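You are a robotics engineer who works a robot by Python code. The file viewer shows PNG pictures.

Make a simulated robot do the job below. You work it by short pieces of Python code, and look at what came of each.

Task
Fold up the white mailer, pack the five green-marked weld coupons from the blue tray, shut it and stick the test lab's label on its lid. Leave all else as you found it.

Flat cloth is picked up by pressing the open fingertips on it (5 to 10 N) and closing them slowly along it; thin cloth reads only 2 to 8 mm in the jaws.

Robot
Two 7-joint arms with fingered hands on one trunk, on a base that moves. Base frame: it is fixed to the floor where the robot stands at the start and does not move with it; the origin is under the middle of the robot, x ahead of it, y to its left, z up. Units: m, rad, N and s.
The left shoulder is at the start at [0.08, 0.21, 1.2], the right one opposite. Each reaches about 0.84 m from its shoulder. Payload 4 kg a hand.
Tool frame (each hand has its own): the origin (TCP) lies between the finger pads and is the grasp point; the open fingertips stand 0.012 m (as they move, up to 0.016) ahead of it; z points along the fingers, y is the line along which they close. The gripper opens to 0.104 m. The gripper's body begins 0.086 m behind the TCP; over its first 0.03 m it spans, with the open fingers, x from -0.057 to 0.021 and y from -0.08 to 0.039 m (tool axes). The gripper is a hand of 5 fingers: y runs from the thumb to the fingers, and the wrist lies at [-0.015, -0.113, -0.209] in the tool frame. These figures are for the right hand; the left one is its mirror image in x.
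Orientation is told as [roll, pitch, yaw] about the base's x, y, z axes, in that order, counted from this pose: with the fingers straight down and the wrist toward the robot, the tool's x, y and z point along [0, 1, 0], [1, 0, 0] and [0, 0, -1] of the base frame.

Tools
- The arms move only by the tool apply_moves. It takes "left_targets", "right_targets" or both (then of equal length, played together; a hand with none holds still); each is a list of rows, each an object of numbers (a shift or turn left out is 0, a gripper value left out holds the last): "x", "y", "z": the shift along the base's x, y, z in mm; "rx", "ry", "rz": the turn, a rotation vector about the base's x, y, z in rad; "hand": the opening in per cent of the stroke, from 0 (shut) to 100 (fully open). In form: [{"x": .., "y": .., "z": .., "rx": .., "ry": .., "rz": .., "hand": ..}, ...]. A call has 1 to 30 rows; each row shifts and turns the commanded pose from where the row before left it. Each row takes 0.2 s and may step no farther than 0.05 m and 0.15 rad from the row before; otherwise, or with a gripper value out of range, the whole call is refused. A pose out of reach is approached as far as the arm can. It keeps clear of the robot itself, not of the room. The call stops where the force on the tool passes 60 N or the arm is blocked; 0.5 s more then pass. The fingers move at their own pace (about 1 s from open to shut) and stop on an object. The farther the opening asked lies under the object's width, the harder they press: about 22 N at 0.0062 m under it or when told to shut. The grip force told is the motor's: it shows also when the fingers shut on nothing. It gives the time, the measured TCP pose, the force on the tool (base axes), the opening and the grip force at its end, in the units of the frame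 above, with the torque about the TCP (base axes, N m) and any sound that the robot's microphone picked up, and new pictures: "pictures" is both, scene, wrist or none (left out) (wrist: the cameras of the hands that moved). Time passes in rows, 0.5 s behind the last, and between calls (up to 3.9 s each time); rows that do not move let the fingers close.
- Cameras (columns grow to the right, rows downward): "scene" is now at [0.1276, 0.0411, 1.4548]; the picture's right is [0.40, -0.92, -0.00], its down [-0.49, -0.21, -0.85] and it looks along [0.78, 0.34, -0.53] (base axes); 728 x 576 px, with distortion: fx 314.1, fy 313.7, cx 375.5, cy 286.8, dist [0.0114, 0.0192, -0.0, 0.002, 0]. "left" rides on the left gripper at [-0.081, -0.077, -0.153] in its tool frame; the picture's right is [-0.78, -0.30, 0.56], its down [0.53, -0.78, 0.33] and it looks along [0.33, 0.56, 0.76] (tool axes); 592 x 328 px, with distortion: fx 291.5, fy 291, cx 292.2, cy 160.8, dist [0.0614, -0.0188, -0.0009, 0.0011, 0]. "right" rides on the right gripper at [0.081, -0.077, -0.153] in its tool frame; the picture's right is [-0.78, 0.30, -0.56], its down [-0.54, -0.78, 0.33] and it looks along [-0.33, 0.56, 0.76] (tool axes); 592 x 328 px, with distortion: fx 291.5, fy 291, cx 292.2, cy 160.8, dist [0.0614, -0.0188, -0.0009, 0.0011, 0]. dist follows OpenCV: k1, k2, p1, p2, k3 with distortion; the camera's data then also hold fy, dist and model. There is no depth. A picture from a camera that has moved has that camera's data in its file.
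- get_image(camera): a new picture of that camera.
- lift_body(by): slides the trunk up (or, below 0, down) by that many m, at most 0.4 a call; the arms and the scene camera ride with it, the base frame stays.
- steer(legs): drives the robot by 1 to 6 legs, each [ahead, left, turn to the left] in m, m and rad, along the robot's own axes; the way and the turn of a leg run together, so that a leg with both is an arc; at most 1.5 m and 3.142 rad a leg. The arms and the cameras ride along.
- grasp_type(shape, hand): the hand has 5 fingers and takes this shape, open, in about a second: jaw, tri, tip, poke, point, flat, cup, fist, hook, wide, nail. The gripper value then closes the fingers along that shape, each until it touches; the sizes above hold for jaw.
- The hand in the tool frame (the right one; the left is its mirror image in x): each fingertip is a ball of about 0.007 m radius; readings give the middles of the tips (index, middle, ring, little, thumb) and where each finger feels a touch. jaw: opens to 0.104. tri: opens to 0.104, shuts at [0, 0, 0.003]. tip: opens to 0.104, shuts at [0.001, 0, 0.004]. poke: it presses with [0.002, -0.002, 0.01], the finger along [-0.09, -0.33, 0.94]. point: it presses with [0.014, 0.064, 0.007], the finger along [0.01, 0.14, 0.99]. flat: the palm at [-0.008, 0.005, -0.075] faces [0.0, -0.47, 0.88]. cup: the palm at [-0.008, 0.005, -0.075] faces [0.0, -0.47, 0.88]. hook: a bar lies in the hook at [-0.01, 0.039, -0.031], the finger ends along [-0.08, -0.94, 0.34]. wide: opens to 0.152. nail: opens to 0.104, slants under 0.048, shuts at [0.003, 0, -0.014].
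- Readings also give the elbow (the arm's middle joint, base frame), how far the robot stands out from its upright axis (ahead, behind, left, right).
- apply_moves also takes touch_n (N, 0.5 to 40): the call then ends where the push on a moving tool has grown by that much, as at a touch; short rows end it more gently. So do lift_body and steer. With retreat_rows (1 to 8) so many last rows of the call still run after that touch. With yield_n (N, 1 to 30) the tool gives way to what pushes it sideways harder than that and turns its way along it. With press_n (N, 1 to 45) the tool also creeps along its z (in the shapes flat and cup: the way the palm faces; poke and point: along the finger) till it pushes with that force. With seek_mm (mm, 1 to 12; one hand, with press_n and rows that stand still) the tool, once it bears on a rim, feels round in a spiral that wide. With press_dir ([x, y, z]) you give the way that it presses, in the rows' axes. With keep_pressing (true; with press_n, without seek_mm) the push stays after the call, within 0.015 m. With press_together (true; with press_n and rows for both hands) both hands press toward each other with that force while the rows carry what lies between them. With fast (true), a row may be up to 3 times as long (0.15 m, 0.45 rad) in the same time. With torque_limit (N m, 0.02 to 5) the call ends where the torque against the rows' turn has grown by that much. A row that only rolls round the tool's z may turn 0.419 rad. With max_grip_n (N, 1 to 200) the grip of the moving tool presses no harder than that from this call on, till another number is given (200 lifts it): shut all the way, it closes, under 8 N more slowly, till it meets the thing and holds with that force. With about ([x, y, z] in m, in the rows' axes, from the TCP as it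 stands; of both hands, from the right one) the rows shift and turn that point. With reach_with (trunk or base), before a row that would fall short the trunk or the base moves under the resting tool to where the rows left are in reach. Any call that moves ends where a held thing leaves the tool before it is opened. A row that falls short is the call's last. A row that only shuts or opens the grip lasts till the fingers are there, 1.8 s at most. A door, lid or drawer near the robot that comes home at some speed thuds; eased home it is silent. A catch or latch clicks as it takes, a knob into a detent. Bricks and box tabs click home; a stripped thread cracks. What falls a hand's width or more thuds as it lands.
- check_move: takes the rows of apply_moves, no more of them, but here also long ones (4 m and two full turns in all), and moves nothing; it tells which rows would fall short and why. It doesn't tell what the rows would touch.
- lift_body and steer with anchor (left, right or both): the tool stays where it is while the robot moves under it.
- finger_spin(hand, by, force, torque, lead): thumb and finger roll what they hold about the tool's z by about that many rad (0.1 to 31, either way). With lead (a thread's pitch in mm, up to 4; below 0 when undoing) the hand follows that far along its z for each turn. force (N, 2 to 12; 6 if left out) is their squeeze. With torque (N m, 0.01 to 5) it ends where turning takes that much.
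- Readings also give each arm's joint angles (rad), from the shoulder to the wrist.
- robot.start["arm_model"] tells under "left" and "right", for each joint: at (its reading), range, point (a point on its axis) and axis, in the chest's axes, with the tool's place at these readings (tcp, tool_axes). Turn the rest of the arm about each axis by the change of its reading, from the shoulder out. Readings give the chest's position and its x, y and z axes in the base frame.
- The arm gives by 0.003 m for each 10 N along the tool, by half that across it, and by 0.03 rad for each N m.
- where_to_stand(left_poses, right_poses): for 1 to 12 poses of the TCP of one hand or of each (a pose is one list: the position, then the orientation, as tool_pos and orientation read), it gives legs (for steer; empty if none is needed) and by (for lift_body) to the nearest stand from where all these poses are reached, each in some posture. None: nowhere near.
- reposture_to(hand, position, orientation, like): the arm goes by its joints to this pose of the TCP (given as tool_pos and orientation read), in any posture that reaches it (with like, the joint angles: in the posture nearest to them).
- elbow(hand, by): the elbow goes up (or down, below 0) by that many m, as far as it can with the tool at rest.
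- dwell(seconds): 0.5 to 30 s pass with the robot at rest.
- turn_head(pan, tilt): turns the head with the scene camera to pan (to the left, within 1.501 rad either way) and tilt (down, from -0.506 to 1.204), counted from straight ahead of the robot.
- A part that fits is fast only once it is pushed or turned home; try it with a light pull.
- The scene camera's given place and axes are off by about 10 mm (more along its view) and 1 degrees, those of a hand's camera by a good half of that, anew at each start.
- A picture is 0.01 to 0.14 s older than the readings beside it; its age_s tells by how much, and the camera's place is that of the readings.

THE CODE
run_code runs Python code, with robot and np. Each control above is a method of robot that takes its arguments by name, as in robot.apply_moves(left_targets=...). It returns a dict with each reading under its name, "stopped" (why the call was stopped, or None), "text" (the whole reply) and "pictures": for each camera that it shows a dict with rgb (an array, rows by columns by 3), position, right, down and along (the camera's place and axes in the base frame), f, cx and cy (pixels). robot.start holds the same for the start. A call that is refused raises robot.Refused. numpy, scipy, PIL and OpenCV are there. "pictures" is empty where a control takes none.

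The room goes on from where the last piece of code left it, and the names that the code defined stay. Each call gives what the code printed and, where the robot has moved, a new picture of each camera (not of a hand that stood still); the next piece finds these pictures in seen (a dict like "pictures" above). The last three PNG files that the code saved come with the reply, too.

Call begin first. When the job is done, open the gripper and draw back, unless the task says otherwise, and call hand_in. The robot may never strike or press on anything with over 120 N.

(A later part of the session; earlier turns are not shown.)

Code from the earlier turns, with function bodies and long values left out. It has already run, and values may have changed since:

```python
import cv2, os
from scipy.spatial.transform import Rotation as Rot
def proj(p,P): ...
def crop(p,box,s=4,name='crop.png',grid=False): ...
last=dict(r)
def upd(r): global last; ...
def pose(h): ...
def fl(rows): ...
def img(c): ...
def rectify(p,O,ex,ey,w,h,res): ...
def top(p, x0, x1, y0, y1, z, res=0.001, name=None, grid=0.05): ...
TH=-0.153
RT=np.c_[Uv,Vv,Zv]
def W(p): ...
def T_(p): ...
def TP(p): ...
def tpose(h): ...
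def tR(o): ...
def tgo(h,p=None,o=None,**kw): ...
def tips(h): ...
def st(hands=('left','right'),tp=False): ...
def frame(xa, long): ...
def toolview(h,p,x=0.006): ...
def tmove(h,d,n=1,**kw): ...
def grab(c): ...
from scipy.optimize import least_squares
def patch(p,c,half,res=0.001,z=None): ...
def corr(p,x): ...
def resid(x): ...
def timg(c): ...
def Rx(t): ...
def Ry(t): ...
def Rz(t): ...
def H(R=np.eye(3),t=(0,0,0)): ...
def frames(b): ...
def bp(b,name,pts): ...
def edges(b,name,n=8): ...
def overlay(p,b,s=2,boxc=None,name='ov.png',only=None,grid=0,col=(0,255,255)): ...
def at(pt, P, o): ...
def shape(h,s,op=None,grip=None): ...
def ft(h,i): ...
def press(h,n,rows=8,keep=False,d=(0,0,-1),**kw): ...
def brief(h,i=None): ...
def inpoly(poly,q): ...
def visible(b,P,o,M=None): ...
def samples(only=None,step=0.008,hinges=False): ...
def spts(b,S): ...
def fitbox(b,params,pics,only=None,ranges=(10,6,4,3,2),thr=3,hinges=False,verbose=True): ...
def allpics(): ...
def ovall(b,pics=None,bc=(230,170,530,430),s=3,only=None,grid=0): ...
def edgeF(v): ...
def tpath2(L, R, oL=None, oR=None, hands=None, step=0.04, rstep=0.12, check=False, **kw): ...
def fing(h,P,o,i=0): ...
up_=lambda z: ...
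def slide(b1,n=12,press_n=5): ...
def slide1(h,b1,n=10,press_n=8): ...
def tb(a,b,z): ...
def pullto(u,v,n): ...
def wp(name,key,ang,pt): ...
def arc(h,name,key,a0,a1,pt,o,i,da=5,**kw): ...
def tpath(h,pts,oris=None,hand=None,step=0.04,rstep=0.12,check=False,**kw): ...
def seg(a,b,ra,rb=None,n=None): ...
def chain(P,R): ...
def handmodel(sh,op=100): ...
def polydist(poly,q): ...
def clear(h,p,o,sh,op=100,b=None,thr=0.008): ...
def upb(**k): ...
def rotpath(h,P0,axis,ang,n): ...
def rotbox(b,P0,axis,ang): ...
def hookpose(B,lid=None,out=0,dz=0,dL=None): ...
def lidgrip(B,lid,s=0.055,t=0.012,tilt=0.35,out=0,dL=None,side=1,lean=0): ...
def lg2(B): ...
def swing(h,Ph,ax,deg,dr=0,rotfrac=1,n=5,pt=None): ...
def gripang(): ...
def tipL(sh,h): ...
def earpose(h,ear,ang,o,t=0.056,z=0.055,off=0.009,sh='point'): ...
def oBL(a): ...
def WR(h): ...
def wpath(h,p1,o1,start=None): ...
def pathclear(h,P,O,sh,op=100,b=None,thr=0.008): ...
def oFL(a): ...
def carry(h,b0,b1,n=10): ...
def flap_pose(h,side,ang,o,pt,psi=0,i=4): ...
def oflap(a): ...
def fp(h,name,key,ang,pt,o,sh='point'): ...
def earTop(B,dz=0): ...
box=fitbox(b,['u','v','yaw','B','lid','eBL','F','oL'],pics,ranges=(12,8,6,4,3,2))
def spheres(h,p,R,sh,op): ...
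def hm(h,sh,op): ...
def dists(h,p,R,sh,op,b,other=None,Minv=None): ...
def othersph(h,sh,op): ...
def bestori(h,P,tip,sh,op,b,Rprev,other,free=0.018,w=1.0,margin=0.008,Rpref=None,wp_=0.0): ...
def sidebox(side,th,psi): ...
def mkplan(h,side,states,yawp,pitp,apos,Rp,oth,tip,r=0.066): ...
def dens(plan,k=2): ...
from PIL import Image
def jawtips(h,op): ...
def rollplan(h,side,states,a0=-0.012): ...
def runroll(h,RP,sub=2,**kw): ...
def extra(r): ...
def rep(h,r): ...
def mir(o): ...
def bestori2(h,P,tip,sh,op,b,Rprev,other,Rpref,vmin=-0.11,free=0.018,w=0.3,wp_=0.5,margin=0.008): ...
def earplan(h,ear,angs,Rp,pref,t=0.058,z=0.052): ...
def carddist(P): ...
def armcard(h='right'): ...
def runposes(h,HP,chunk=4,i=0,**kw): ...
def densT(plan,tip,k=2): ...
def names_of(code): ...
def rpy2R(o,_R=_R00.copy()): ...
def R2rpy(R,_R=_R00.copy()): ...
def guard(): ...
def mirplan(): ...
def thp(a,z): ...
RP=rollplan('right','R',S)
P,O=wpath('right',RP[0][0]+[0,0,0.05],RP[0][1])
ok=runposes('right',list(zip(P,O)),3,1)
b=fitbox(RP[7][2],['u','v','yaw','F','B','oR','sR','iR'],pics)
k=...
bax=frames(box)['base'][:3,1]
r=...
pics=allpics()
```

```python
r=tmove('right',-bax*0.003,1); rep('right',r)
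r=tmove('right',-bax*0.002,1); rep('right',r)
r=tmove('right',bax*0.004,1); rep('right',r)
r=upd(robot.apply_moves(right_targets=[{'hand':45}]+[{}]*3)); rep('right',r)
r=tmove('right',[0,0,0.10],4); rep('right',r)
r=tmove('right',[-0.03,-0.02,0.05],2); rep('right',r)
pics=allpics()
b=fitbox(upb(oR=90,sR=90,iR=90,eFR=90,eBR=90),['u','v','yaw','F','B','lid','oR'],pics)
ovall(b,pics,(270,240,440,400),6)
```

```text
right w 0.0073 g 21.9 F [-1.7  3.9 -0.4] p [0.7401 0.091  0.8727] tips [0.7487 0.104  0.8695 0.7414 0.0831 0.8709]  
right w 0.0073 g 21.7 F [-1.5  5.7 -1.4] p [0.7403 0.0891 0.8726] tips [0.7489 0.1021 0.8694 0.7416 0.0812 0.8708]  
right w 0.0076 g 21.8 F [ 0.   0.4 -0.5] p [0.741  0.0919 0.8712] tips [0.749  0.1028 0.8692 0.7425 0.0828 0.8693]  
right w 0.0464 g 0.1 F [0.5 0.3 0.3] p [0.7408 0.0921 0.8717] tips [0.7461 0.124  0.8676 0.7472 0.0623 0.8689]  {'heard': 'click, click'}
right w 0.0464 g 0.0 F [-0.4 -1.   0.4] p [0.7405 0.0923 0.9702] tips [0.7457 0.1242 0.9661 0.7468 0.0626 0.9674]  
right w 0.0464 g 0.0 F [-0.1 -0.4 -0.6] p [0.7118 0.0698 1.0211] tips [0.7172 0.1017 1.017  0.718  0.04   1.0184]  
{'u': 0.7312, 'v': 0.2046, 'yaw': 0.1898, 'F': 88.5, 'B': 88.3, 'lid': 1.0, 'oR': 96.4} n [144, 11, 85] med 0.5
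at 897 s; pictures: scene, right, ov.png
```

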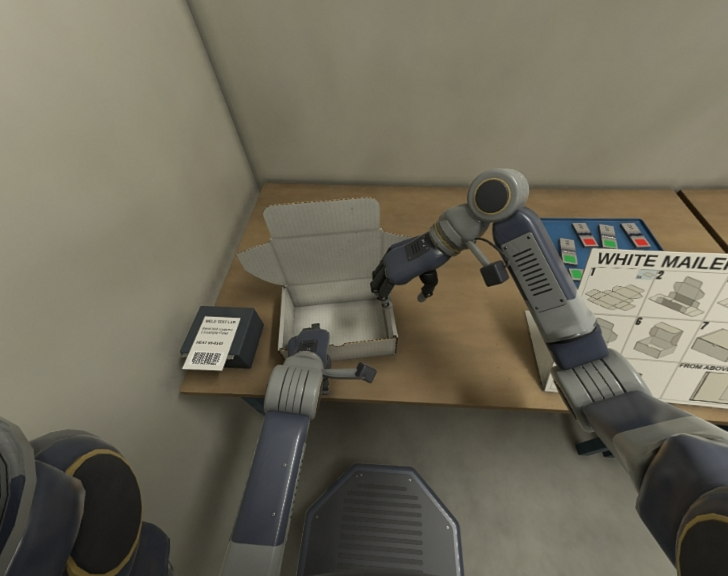

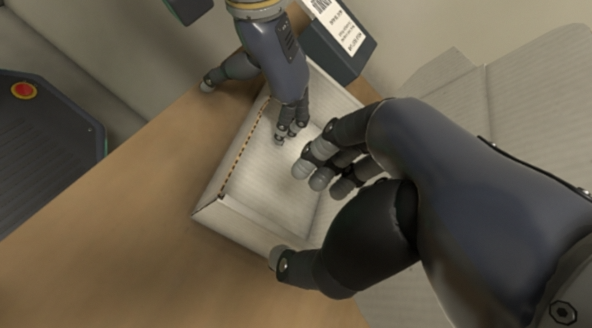

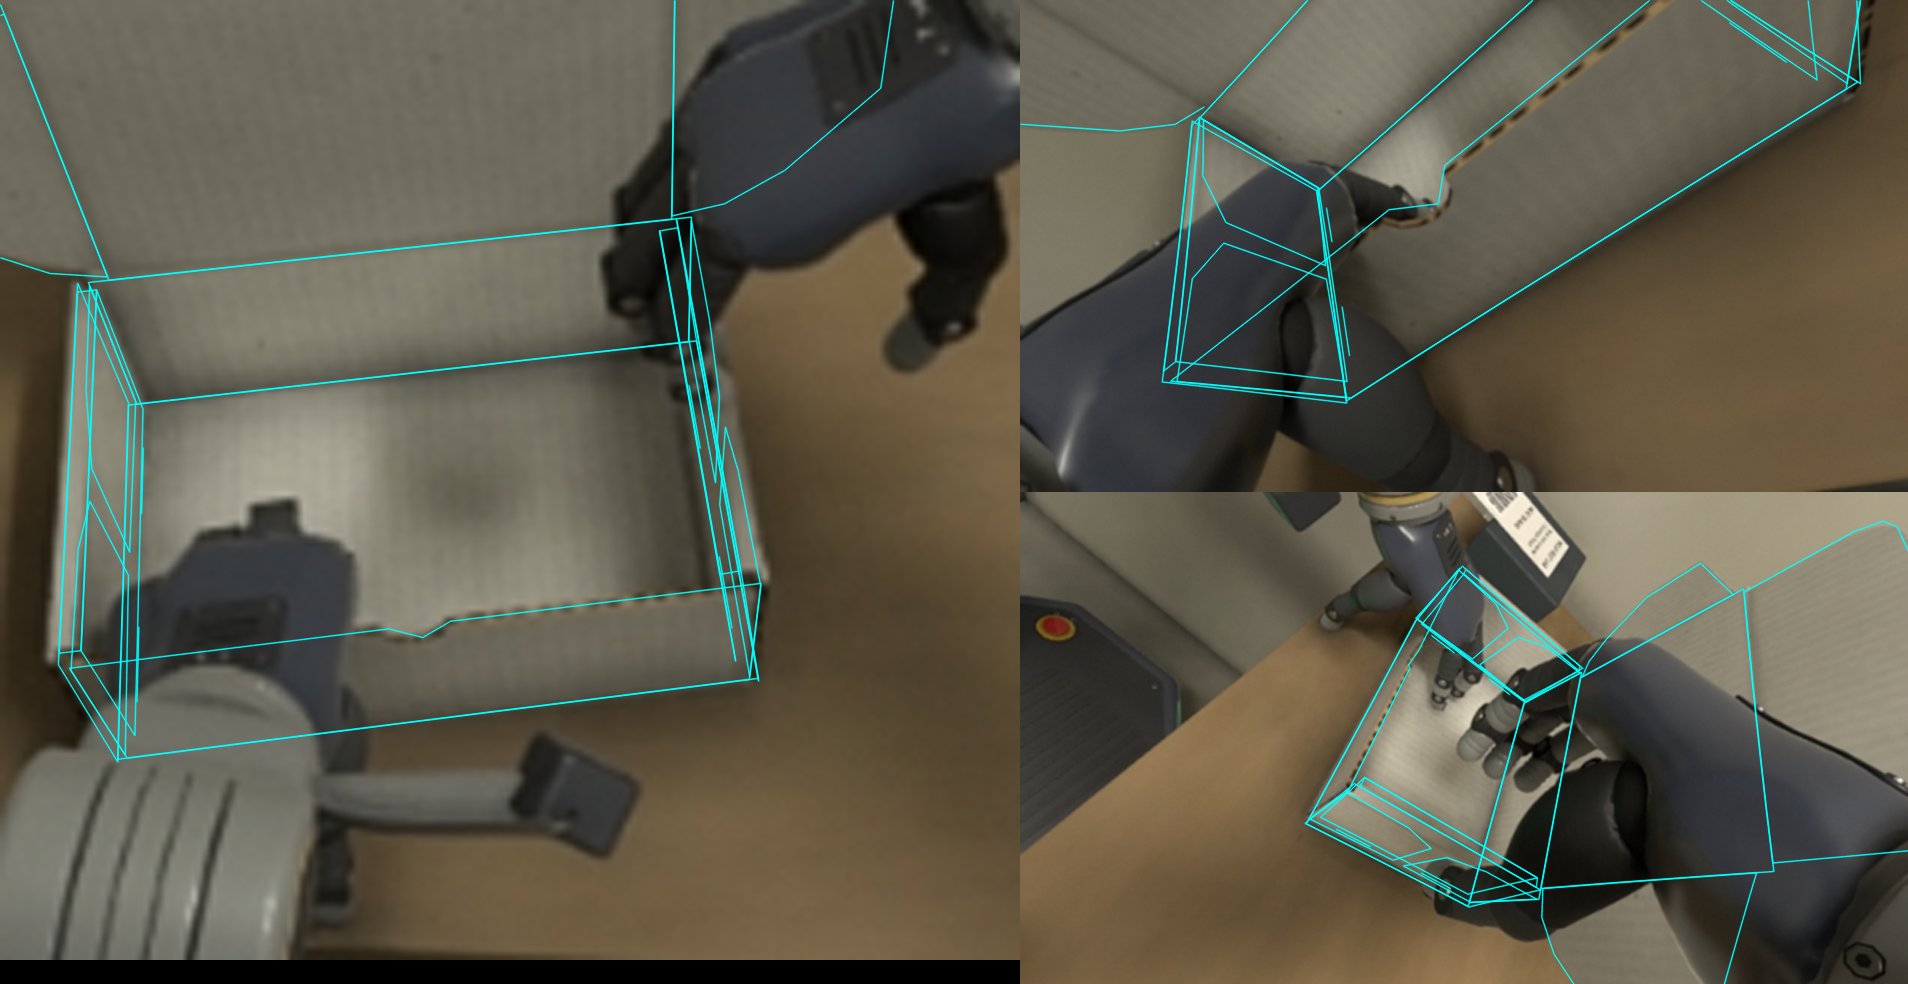

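```python
box.update(b); box.update(oR=90,sR=90,iR=90,oL=90,sL=90,iL=90)
r=tmove('left',[0,0,0.115],4); rep('left',r)
r=tmove('left',[-0.08,0.05,0.05],3)
def lookpose(h,target,dist,o):
    R=tR(o); s=1 if h=='right' else -1
    c=np.array([0.081*s,-0.077,-0.153]); d=np.array([-0.10*s,0.62,0.78]); d/=np.linalg.norm(d)
    return np.array(target)-R@(c+d*dist)
o=[0,-0.25,1.45]; p=lookpose('right',tb(0,0.108,0.005),0.30,o); print(p,clear('right',p,o,'jaw',45))
if not clear('right',p,o,'jaw',45):
    P,O=wpath('right',p,o); print(pathclear('right',P,O,'jaw',45)); runposes('right',list(zip(P,O)),8,1)
pics=allpics(); b=fitbox(box,['u','v','yaw','F','B','lid'],pics)
a1=overlay(pics[2],None,3,None,None); a2=overlay(pics[2],b,3,None,None,only=['iL','F','B'])
Image.fromarray(np.vstack([a1,a2])).save('ov.png')
```

```text
left w 0.1026 g 0.1 F [ 0.2 -0.2 -0.2] p [0.6485 0.23   0.9658] tips [0.7052 0.2512 0.9644 0.5902 0.2195 0.9611]  
[0.7464 0.1801 0.9063] []
{}
tip [0.7589 0.208  0.911 ] F [-0.8 -0.4  0.4] elb [ 0.5   -0.152  1.013] card 0.176 touch [] 
{'u': 0.7317, 'v': 0.2074, 'yaw': 0.1789, 'F': 88.9, 'B': 89.4, 'lid': -0.1} n [160, 67, 64] med 0.38
at 904 s; pictures: scene, right, left, ov.png
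```

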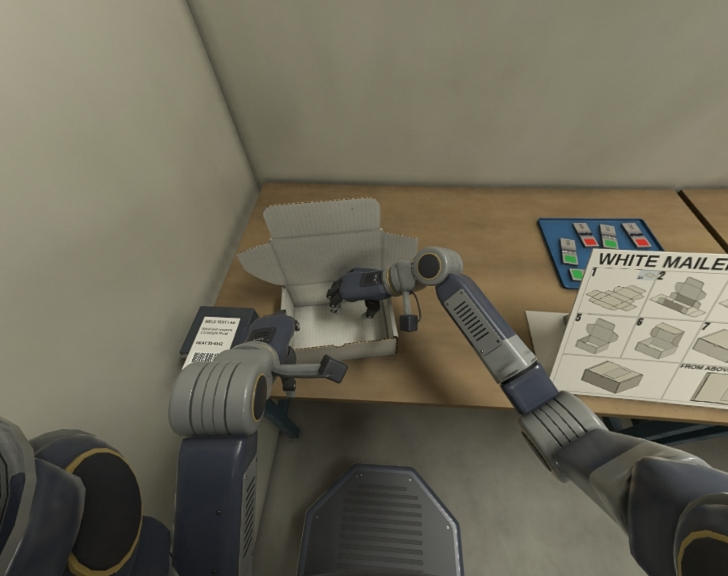

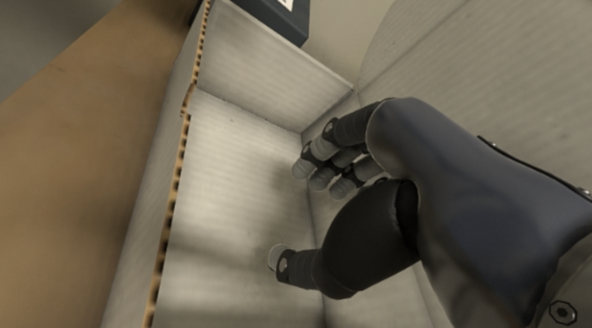

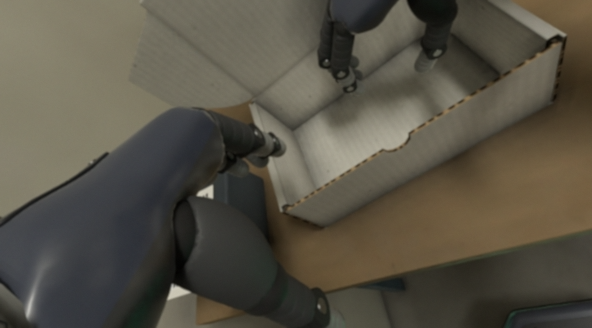

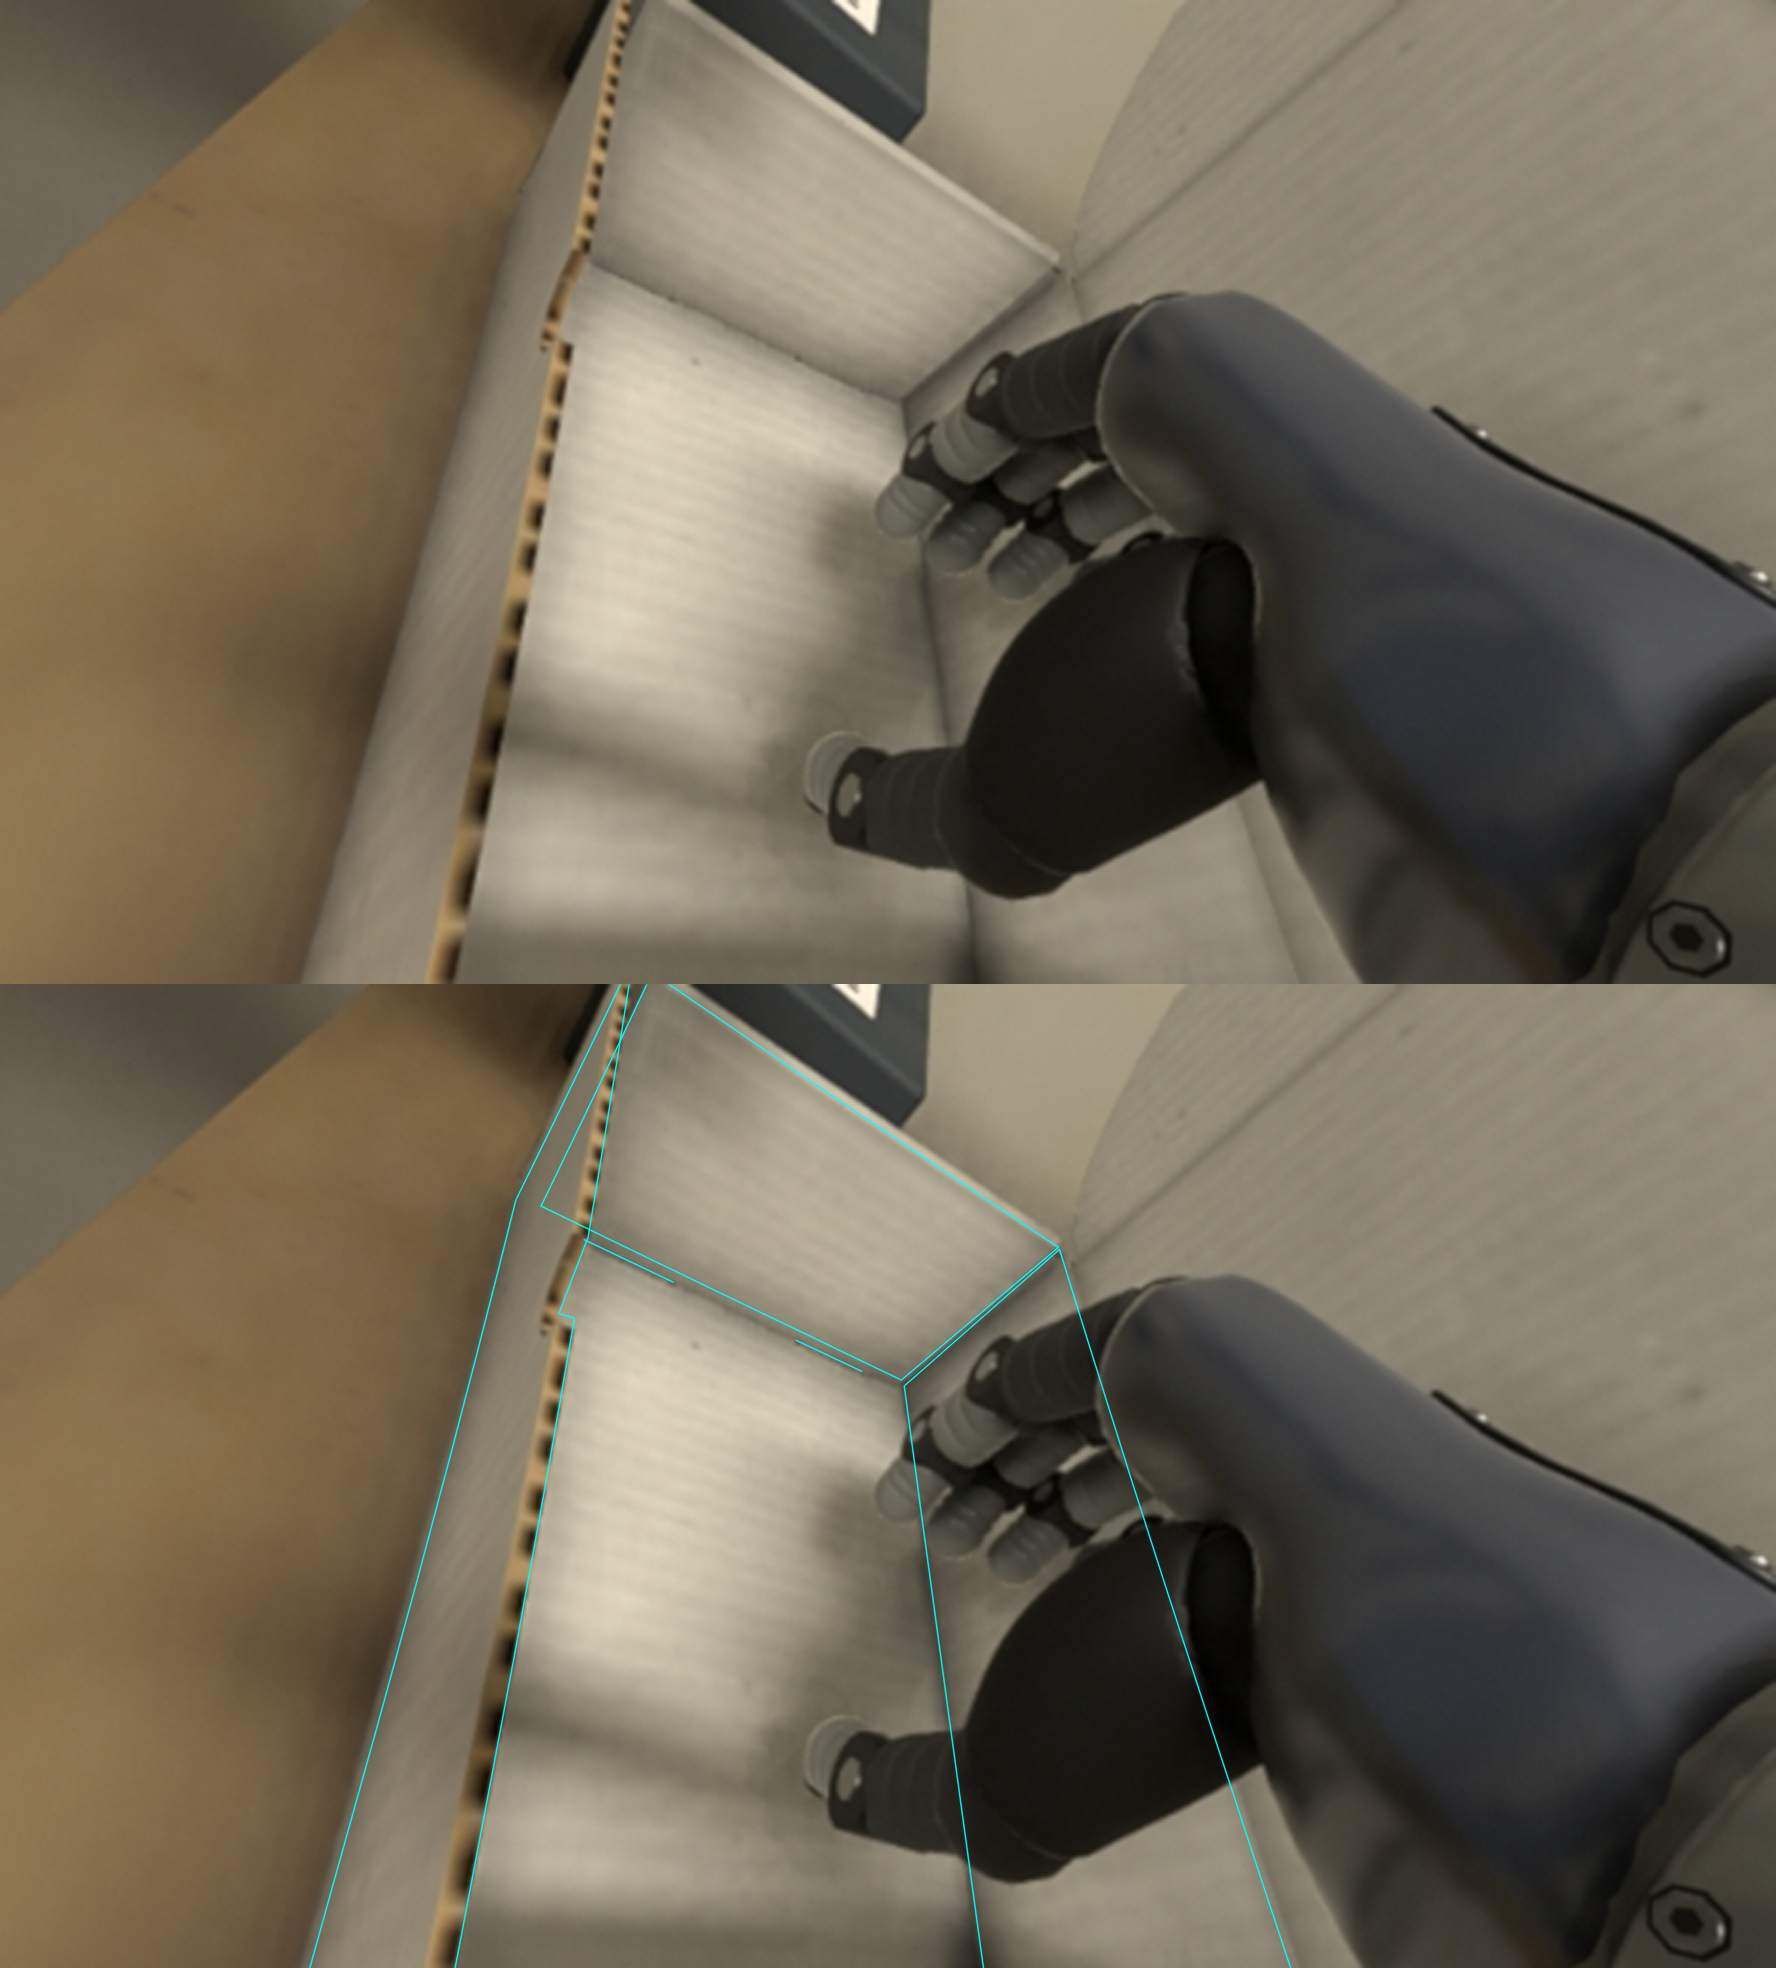

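```python
box.update(b)
tmove('right',[0,-0.02,0.10],3)
P,O=wpath('right',[0.60,0.02,1.05],[0,0,0.3]); print(pathclear('right',P,O,'jaw',45)); runposes('right',list(zip(P,O)),8,1)
upd(robot.lift_body(by=0.17)); st()
upd(robot.turn_head(pan=-0.6,tilt=0.8))
ps=timg('scene'); crop(ps,(220,130,520,370),4,'c.png',20)
print(ps['position'])
```

```text
{}
tip [0.6945 0.0913 1.0333] F [-0.2 -0.   0.5] elb [ 0.452 -0.157  0.996] card 0.224 touch [] 
tip [0.6308 0.0189 1.0464] F [-1.5 -0.6 -0.8] elb [ 0.513 -0.24   1.049] card 0.186 touch [] 
t 911.1 stopped None
left jaw p [0.5988 0.2589 1.1635] o [ 0.006 -0.05   0.175] F [ 0.1  0.1 -0.3] w 0.1026 g 0.1 q [0.555, -0.44, -0.798, 2.517, -0.476, -1.477, 0.126] elb [0.235 0.239 1.185]
right jaw p [0.5993 0.0186 1.222 ] o [0.003 0.002 0.297] F [-0.8  0.9 -0.3] w 0.0469 g 0.0 q [0.583, 0.712, -1.356, 2.464, 0.368, -1.995, 0.887] elb [ 0.511 -0.239  1.221]
[0.3944 0.0441 1.6791]
at 913 s; pictures: scene, right, left, c.png
```

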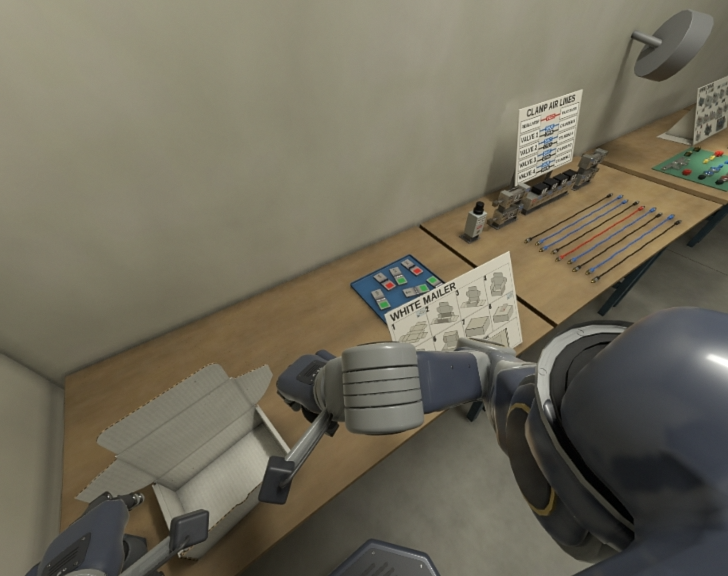

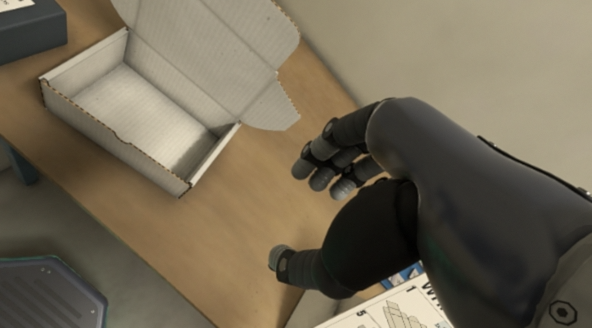

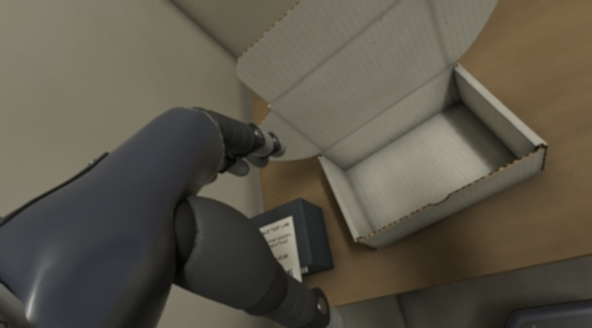

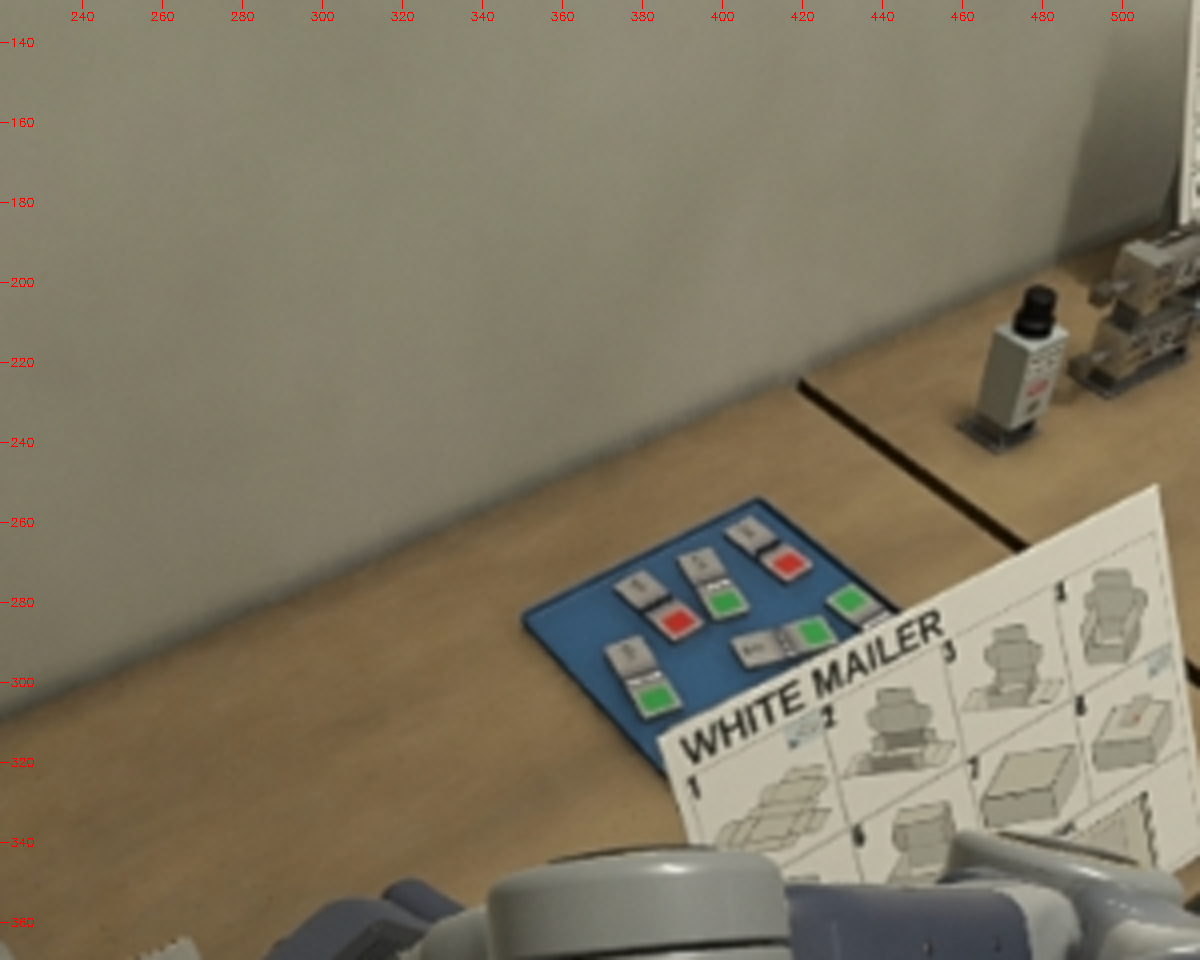

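```python
print(last['stands out'],last['robot x, y, heading'],last['chest position'],last['trunk travel left (down, up)'])
P,O=wpath('right',[0.62,-0.05,1.25],[0,0,0.0]); runposes('right',list(zip(P,O)),8,1)
upd(robot.turn_head(pan=-0.3,tilt=1.2))
ps2=timg('scene'); top(ps2,0.0,1.0,-1.0,0.6,0.0,0.002,'fl.png',0.1)
top(ps,0.6,1.3,-0.9,-0.1,0.86,0.001,'tr.png')
import json; print(json.dumps(robot.start['arm_model']['right']))
```

```text
[0.389, 0.27, 0.299, 0.407] [0.2961, 0.0501, -0.156] [0.295, 0.0462, 1.4506] [-0.826, 0.014]
tip [ 0.6495 -0.0574  1.244 ] F [ 0.8  0.3 -0.4] elb [ 0.538 -0.317  1.305] card 0.293 touch [] 
{"at": [-0.01396, 0.55676, -0.09338, 1.9073, -0.0171, -1.81793, 0.10001], "range": [[-1.8675, 1.8675], [-1.15192, 2.16421], [-2.56563, 2.56563], [0.03491, 2.56563], [-2.86234, 2.86234], [-2.00713, 2.00713], [-3.00197, 3.00197]], "point": [[0.0769, -0.2104, 0.0702], [0.077, -0.2103, 0.0002], [0.1248, -0.2097, -0.0761], [0.2193, -0.2101, -0.2646], [0.2633, -0.2017, -0.1774], [0.3898, -0.182, -0.0186], [0.4322, -0.182, -0.0743]], "axis": [[0.0025, 0.0003, -1.0], [0.014, -0.9999, -0.0002], [0.5305, 0.0076, -0.8476], [0.093, -0.9944, 0.0493], [0.6202, 0.0966, 0.7785], [0.0797, -0.995, 0.0599], [0.6049, 0.0005, -0.7963]], "slides": [false, false, false, false, false, false, false], "tcp": [0.5041, -0.1669, -0.2273], "tool_axes": [[-0.0002, 1.0, 0.0005], [1.0, 0.0002, 0.0039], [0.0039, 0.0005, -1.0]]}
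at 915 s; pictures: scene, right, fl.png, tr.png
```

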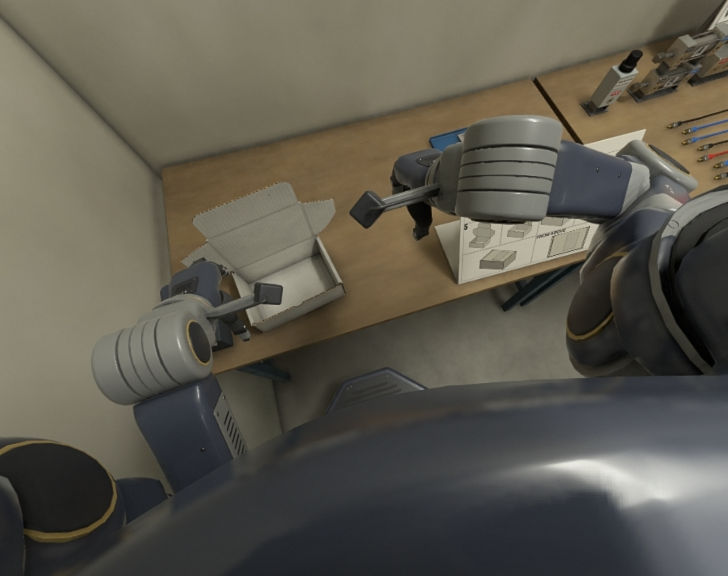

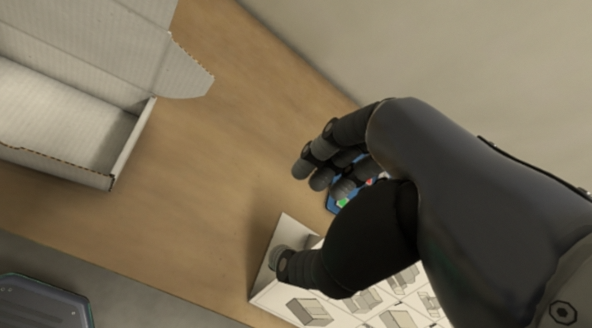

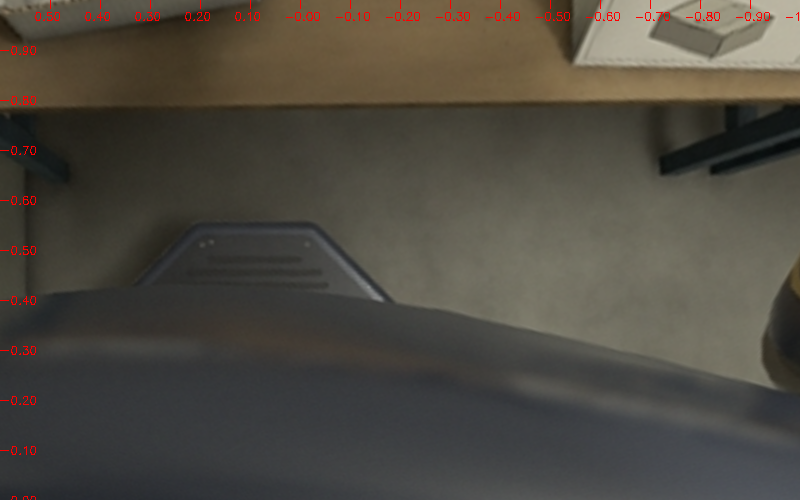

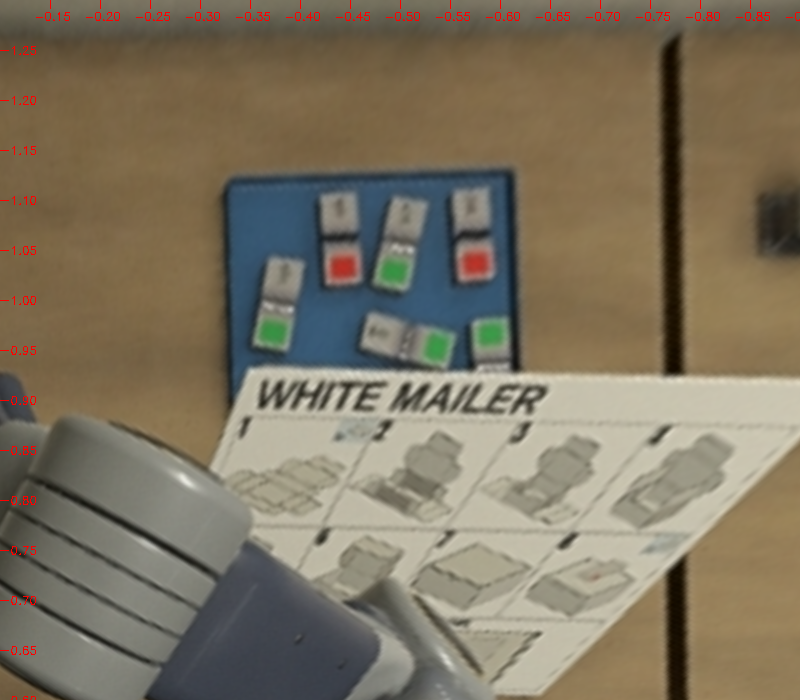

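```python
AM=robot.start['arm_model']
def chestM(r=None):
    r=r or last; M=np.eye(4); M[:3,:3]=RT.T@np.array(r['chest axes']).T; M[:3,3]=T_(r['chest position']); return M
def FK(h,q,C):
    m=AM[h]; M=C.copy(); pts=[]
    for i in range(7):
        p=np.array(m['point'][i]); a=np.array(m['axis'][i]); a/=np.linalg.norm(a)
        pts.append(M[:3,:3]@p+M[:3,3])
        Q=Rot.from_rotvec(a*(q[i]-m['at'][i])).as_matrix(); X=np.eye(4); X[:3,:3]=Q; X[:3,3]=p-Q@p; M=M@X
    return M[:3,:3]@np.array(m['tcp'])+M[:3,3],M[:3,:3]@np.array(m['tool_axes']).T,np.array(pts)
for h in ('left','right'):
    p,R,pts=FK(h,last[h+'_joint angles'],chestM()); p1,R1=tpose(h)
    print(h,p-p1,np.linalg.norm(Rot.from_matrix(R@R1.T).as_rotvec()),pts[3],T_(last[h+'_elbow']),pts[5],p1+R1@WR(h),pts[1])
o=[-0.45,-0.2,1.6]; p=np.array([0.62,-0.05,1.22])
P,O=wpath('right',p,o); print(tpath('right',P,O,check=True)); print(p+tR(o)@WR('right'))
```

```text
left [-0.0019  0.0004  0.0019] 0.0035022032391497553 [0.2364 0.2395 1.1835] [0.2357 0.2393 1.183 ] [0.4726 0.2518 1.3691] [0.4751 0.251  1.3672] [0.3618 0.3003 1.4499]
right [-0.003   0.0006  0.0015] 0.0034494870302808275 [ 0.5358 -0.3159  1.3037] [ 0.5377 -0.3171  1.3047] [ 0.5026 -0.061   1.4595] [ 0.5068 -0.0616  1.4582] [ 0.361  -0.1196  1.4496]
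every row is in reach
right fingertips at the last pose, as now bent (base frame): [[0.605, -0.115, 1.22], [0.62, -0.118, 1.227], [0.633, -0.121, 1.238], [0.641, -0.124, 1.255], [0.604, -0.176, 1.211]]
[ 0.547  -0.2016  1.3884]
at 915 s; pictures: scene
```

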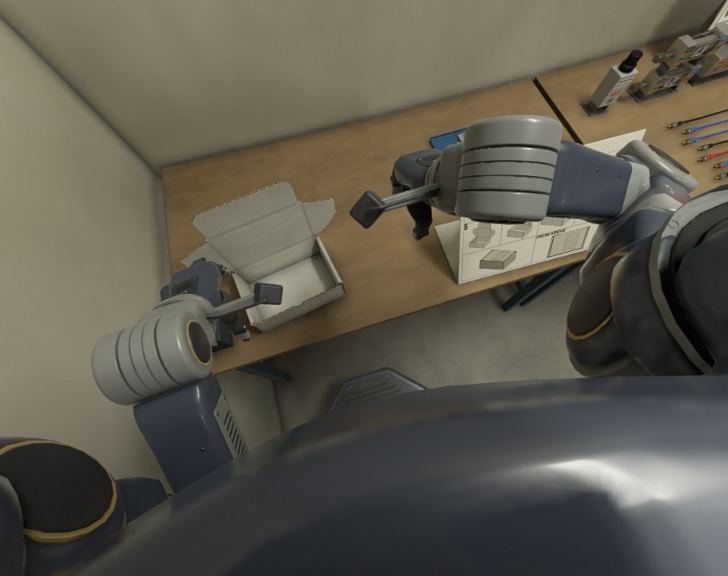

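```python
o=[0.4,-0.35,1.6]; p=np.array([0.58,-0.12,1.22])
P,O=wpath('right',p,o); print(tpath('right',P,O,check=True)); print(p+tR(o)@WR('right'))
runposes('right',list(zip(P,O)),4,1)
pr=timg('right')
c=overlay(pr,None,2,None,None)
cb=chestM()[:3,3]
for z in (0.85,):
  for rad,col in ((0.1,(255,0,0)),(0.15,(0,255,0)),(0.2,(0,255,255))):
    t=np.linspace(0,2*np.pi,60); Pc=np.c_[cb[0]+rad*np.cos(t),cb[1]+rad*np.sin(t),np.full(60,z)]
    cv2.polylines(c,[np.round(proj(pr,Pc)*2).astype(np.int32)],False,col,1,cv2.LINE_AA)
cv2.polylines(c,[np.round(proj(pr,[[cb[0],cb[1],z] for z in np.linspace(0.2,1.1,10)])*2).astype(np.int32)],False,(255,255,0),1,cv2.LINE_AA)
Image.fromarray(c).save('c.png')
```

```text
every row is in reach
right fingertips at the last pose, as now bent (base frame): [[0.551, -0.18, 1.229], [0.567, -0.179, 1.223], [0.584, -0.18, 1.221], [0.602, -0.182, 1.226], [0.551, -0.237, 1.206]]
[ 0.6801 -0.2873  1.3566]
tip [ 0.6687 -0.0338  1.2263] F [-1.   1.3  0.1] elb [ 0.448 -0.362  1.29 ] card 0.286 touch [] 
tip [ 0.6677 -0.0155  1.2164] F [-0.3  0.9 -0.1] elb [ 0.407 -0.361  1.276] card 0.262 touch [] 
tip [ 0.6378 -0.0235  1.2192] F [ 0.6  0.1 -0.3] elb [ 0.386 -0.36   1.268] card 0.246 touch [] 
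tip [ 0.6069 -0.0587  1.2173] F [0.2 0.5 0.6] elb [ 0.393 -0.358  1.272] card 0.221 touch [] 
tip [ 0.5904 -0.09    1.2242] F [-0.1 -0.7 -0.3] elb [ 0.401 -0.367  1.287] card 0.214 touch []
at 922 s; pictures: scene, right, c.png
```

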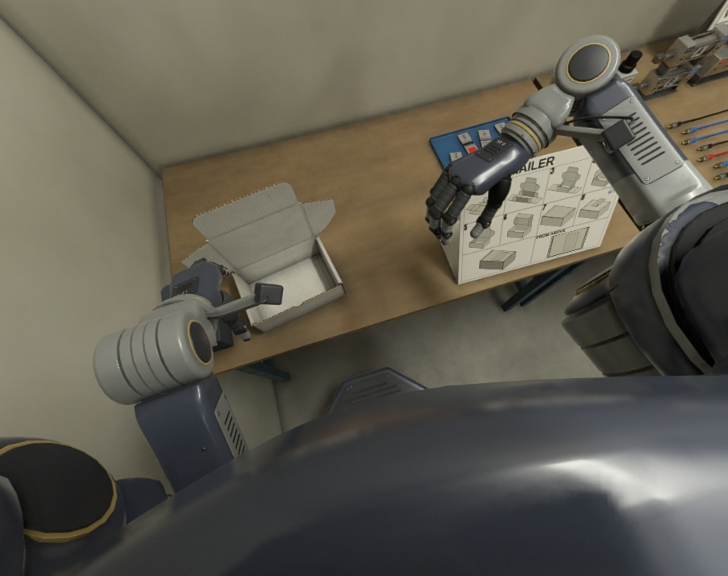

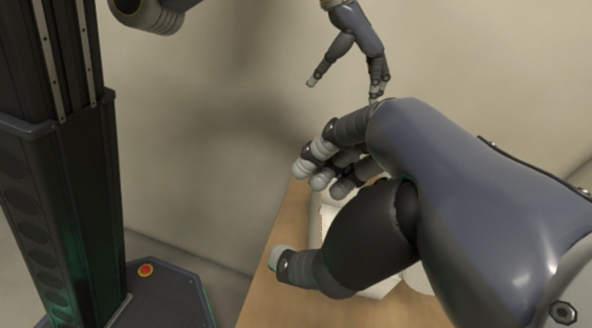

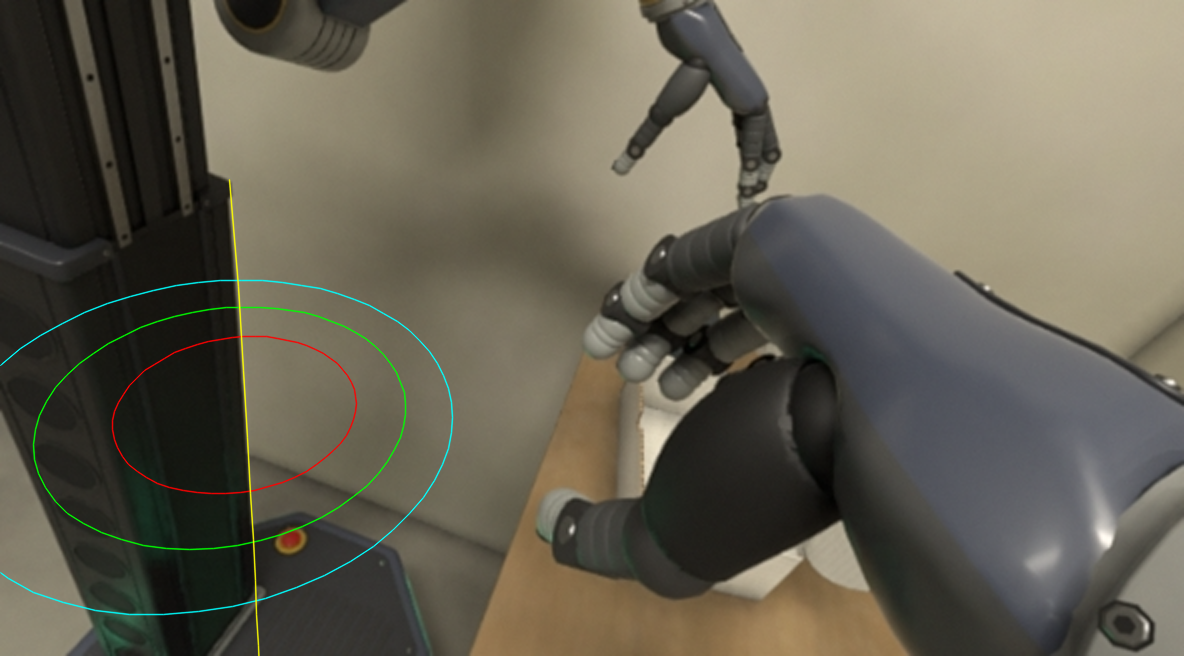

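```python
P,O=wpath('right',[0.57,-0.25,1.19],[0,-0.5,0.1]); print(tpath('right',P,O,check=True)[:200]); runposes('right',list(zip(P,O)),8,1)
P,O=wpath('left',[0.66,0.28,1.27],[0,-0.3,-0.3]); print(tpath('left',P,O,check=True)[:200]); runposes('left',list(zip(P,O)),8,1)
def basepose():
    x,y,a=last['robot x, y, heading']; p=T_([x,y,0]); return np.array([p[0],p[1],a-TH])
print(basepose(),last['stands out']); st()
upd(robot.turn_head(pan=0,tilt=0.95))
r=upd(robot.steer(legs=[[0,-0.345,0]])); print(basepose(),r['stopped'],extra(r))
```

```text
every row is in reach
right fingertips at the last pose, as now bent (base frame): [[0.551, -0.328, 1.201], [0.55, -0.345, 1.201], [0.548, -0.361, 1.205], [0.544, -0.375, 1.216], [0.497, -0.332, 1.173
tip [ 0.6308 -0.0985  1.1917] F [0.7 0.7 0.1] elb [ 0.333 -0.164  1.154] card 0.22 touch [] 
tip [ 0.609  -0.2355  1.1991] F [ 0.  -0.9  0.6] elb [ 0.366 -0.031  1.166] card 0.276 touch [] 
tip [ 0.6013 -0.2589  1.2019] F [ 0.3  0.3 -0.2] elb [ 0.365 -0.029  1.161] card 0.285 touch [] 
left hand would fall short: row 1, 2, 3, 4, 5, 6 (row 1: the arm would meet the robot's body; short by 0.02 m and 0.07 rad; another posture of the arm reaches the last pose; with reach_with the robot 
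tip [0.6551 0.282  1.1654] F [-0.3 -0.7  0. ] elb [0.237 0.239 1.182] card 0.285 touch [] {'left hand out of reach, approached as far as the arm can': "row 1 (row 1: the arm would meet the robot's body; short by 0.021 m and 0.087 rad)"}
[ 0.285   0.0946 -0.003 ] [0.389, 0.27, 0.299, 0.428]
t 928.0 stopped None
left jaw p [0.5983 0.2608 1.1668] o [ 0.006 -0.05   0.175] F [-0.3 -0.7  0. ] w 0.1026 g 0.2 q [0.559, -0.433, -0.799, 2.52, -0.473, -1.485, 0.124] elb [0.237 0.239 1.182]
right jaw p [ 0.5718 -0.2505  1.1911] o [ 0.007 -0.497  0.093] F [ 0.7 -0.8  0. ] w 0.0469 g 0.0 q [1.637, -0.234, -0.122, 2.29, 1.182, -1.819, -1.136] elb [ 0.365 -0.029  1.161]
   left hand out of reach, approached as far as the arm can : row 1 (row 1: the arm would meet the robot's body; short by 0.021 m and 0.087 rad)
   left joints allow a turn about the tool's z of : [0.0, -2.269]
[ 0.2822 -0.255  -0.003 ] None {}
at 932 s; pictures: scene, right, left
```

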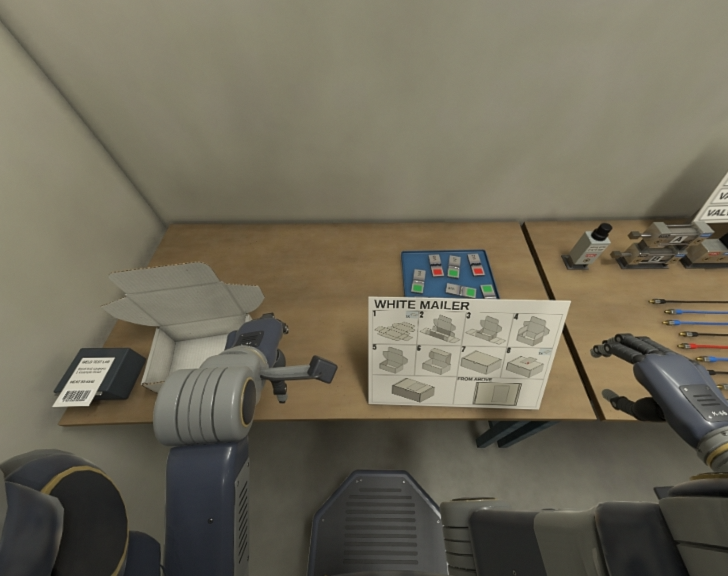

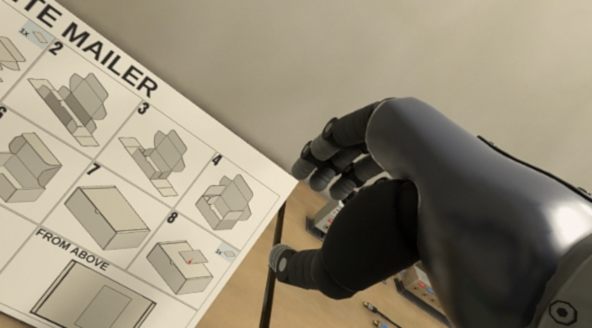

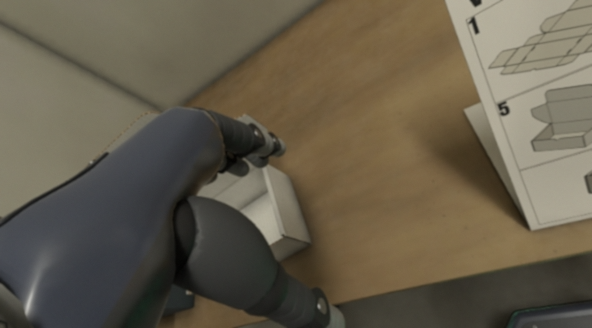

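```python
def IK(h,p,R,C,q0,elb=None,we=0.0,wq=0.002):
    rg=np.array(AM[h]['range']); lo,hi=rg[:,0]+0.04,rg[:,1]-0.04; q0=np.clip(q0,lo+1e-3,hi-1e-3)
    def res(q):
        pp,RR,pts=FK(h,q,C); out=[(pp-p)*10,Rot.from_matrix(RR@R.T).as_rotvec(),(q-q0)*wq]
        if elb is not None: out.append((pts[3]-elb)*we)
        return np.concatenate(out)
    s=least_squares(res,q0,bounds=(lo,hi),max_nfev=60); pp,RR,pts=FK(h,s.x,C)
    return s.x,pts,np.linalg.norm(pp-p),np.linalg.norm(Rot.from_matrix(RR@R.T).as_rotvec())
def repost(h,p,o,like=None):
    R=RT@tR(o); kw={} if like is None else {'like':[float(x) for x in like]}
    return upd(robot.reposture_to(hand=h,position=[float(x) for x in W(p)],orientation=[float(x) for x in R2rpy(R)],**kw))
C=chestM(); print(C[:3,3])
pR=np.array([0.53,-0.62,1.15]); oR=[0,-0.35,0.0]
qR,pts,e1,e2=IK('right',pR,tR(oR),C,np.array([-0.3,0,0,2,0,-1.2,0]),np.array([0.2,-0.58,1.2]),0.05); print(qR,pts[3],pts[5],e1,e2)
pL=np.array([0.72,-0.08,1.25]); oL=[0,-0.2,-0.7]
qL,pts,e1,e2=IK('left',pL,tR(oL),C,np.array([0.6,0.6,0.3,2,0.8,-1.6,-0.5]),np.array([0.5,0.2,1.3]),0.05); print(qL,pts[3],pts[5],e1,e2)
print(tpose('left')[0],tpose('right')[0])
```

```text
[ 0.282  -0.2523  1.4507]
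[ 0.0713 -0.791   1.0177  2.2441  1.4309 -1.058  -0.966 ] [ 0.1402 -0.43    1.2473] [ 0.3517 -0.635   1.3076] 6.286211362217675e-06 0.0001399140982938003
[ 1.0499  0.6666 -0.9267  2.0988  1.0214 -1.5526 -0.2182] [0.434  0.1173 1.2071] [0.6128 0.0299 1.4324] 8.661169644812606e-05 0.00035138379188151347
[ 0.5996 -0.084   1.1647] [ 0.5716 -0.5948  1.191 ]
at 932 s; pictures: none, as the robot has not moved
```

```python
pR=np.array([0.58,-0.70,1.20]); oR=[0,-0.5,-0.3]
qR,pts,e1,e2=IK('right',pR,tR(oR),C,np.array([-0.5,-0.3,0,2.2,0,-1.2,0]),np.array([0.2,-0.62,1.2]),0.1); print(qR,pts[3],pts[5],e1,e2)
try:
    repost('right',pR,oR,qR)
except robot.Refused as e: print(e)
try:
    repost('left',pL,oL,qL)
except robot.Refused as e: print(e)
st(); print(last['stands out'])
```

```text
[-0.244  -0.7853  1.2148  2.226   1.2026 -0.7389 -0.4843] [ 0.1439 -0.497   1.2437] [ 0.3847 -0.6553  1.3292] 2.030483505069084e-05 0.00038603793376742237
t 939.4 stopped None
left jaw p [ 0.7198 -0.0809  1.2499] o [-0.006 -0.202 -0.701] F [0.4 0.1 0.4] w 0.1026 g 0.0 q [1.281, 0.962, -1.267, 2.108, 1.206, -1.253, -0.08] elb [0.412 0.193 1.276]
right jaw p [ 0.5808 -0.7006  1.2012] o [-0.001 -0.498 -0.301] F [-0.5 -0.3  0.4] w 0.0469 g 0.1 q [-0.215, -0.78, 1.204, 2.241, 1.21, -0.75, -0.497] elb [ 0.145 -0.493  1.242]
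[0.516, 0.27, 0.525, 0.502]
at 939 s; pictures: scene, right, left
```

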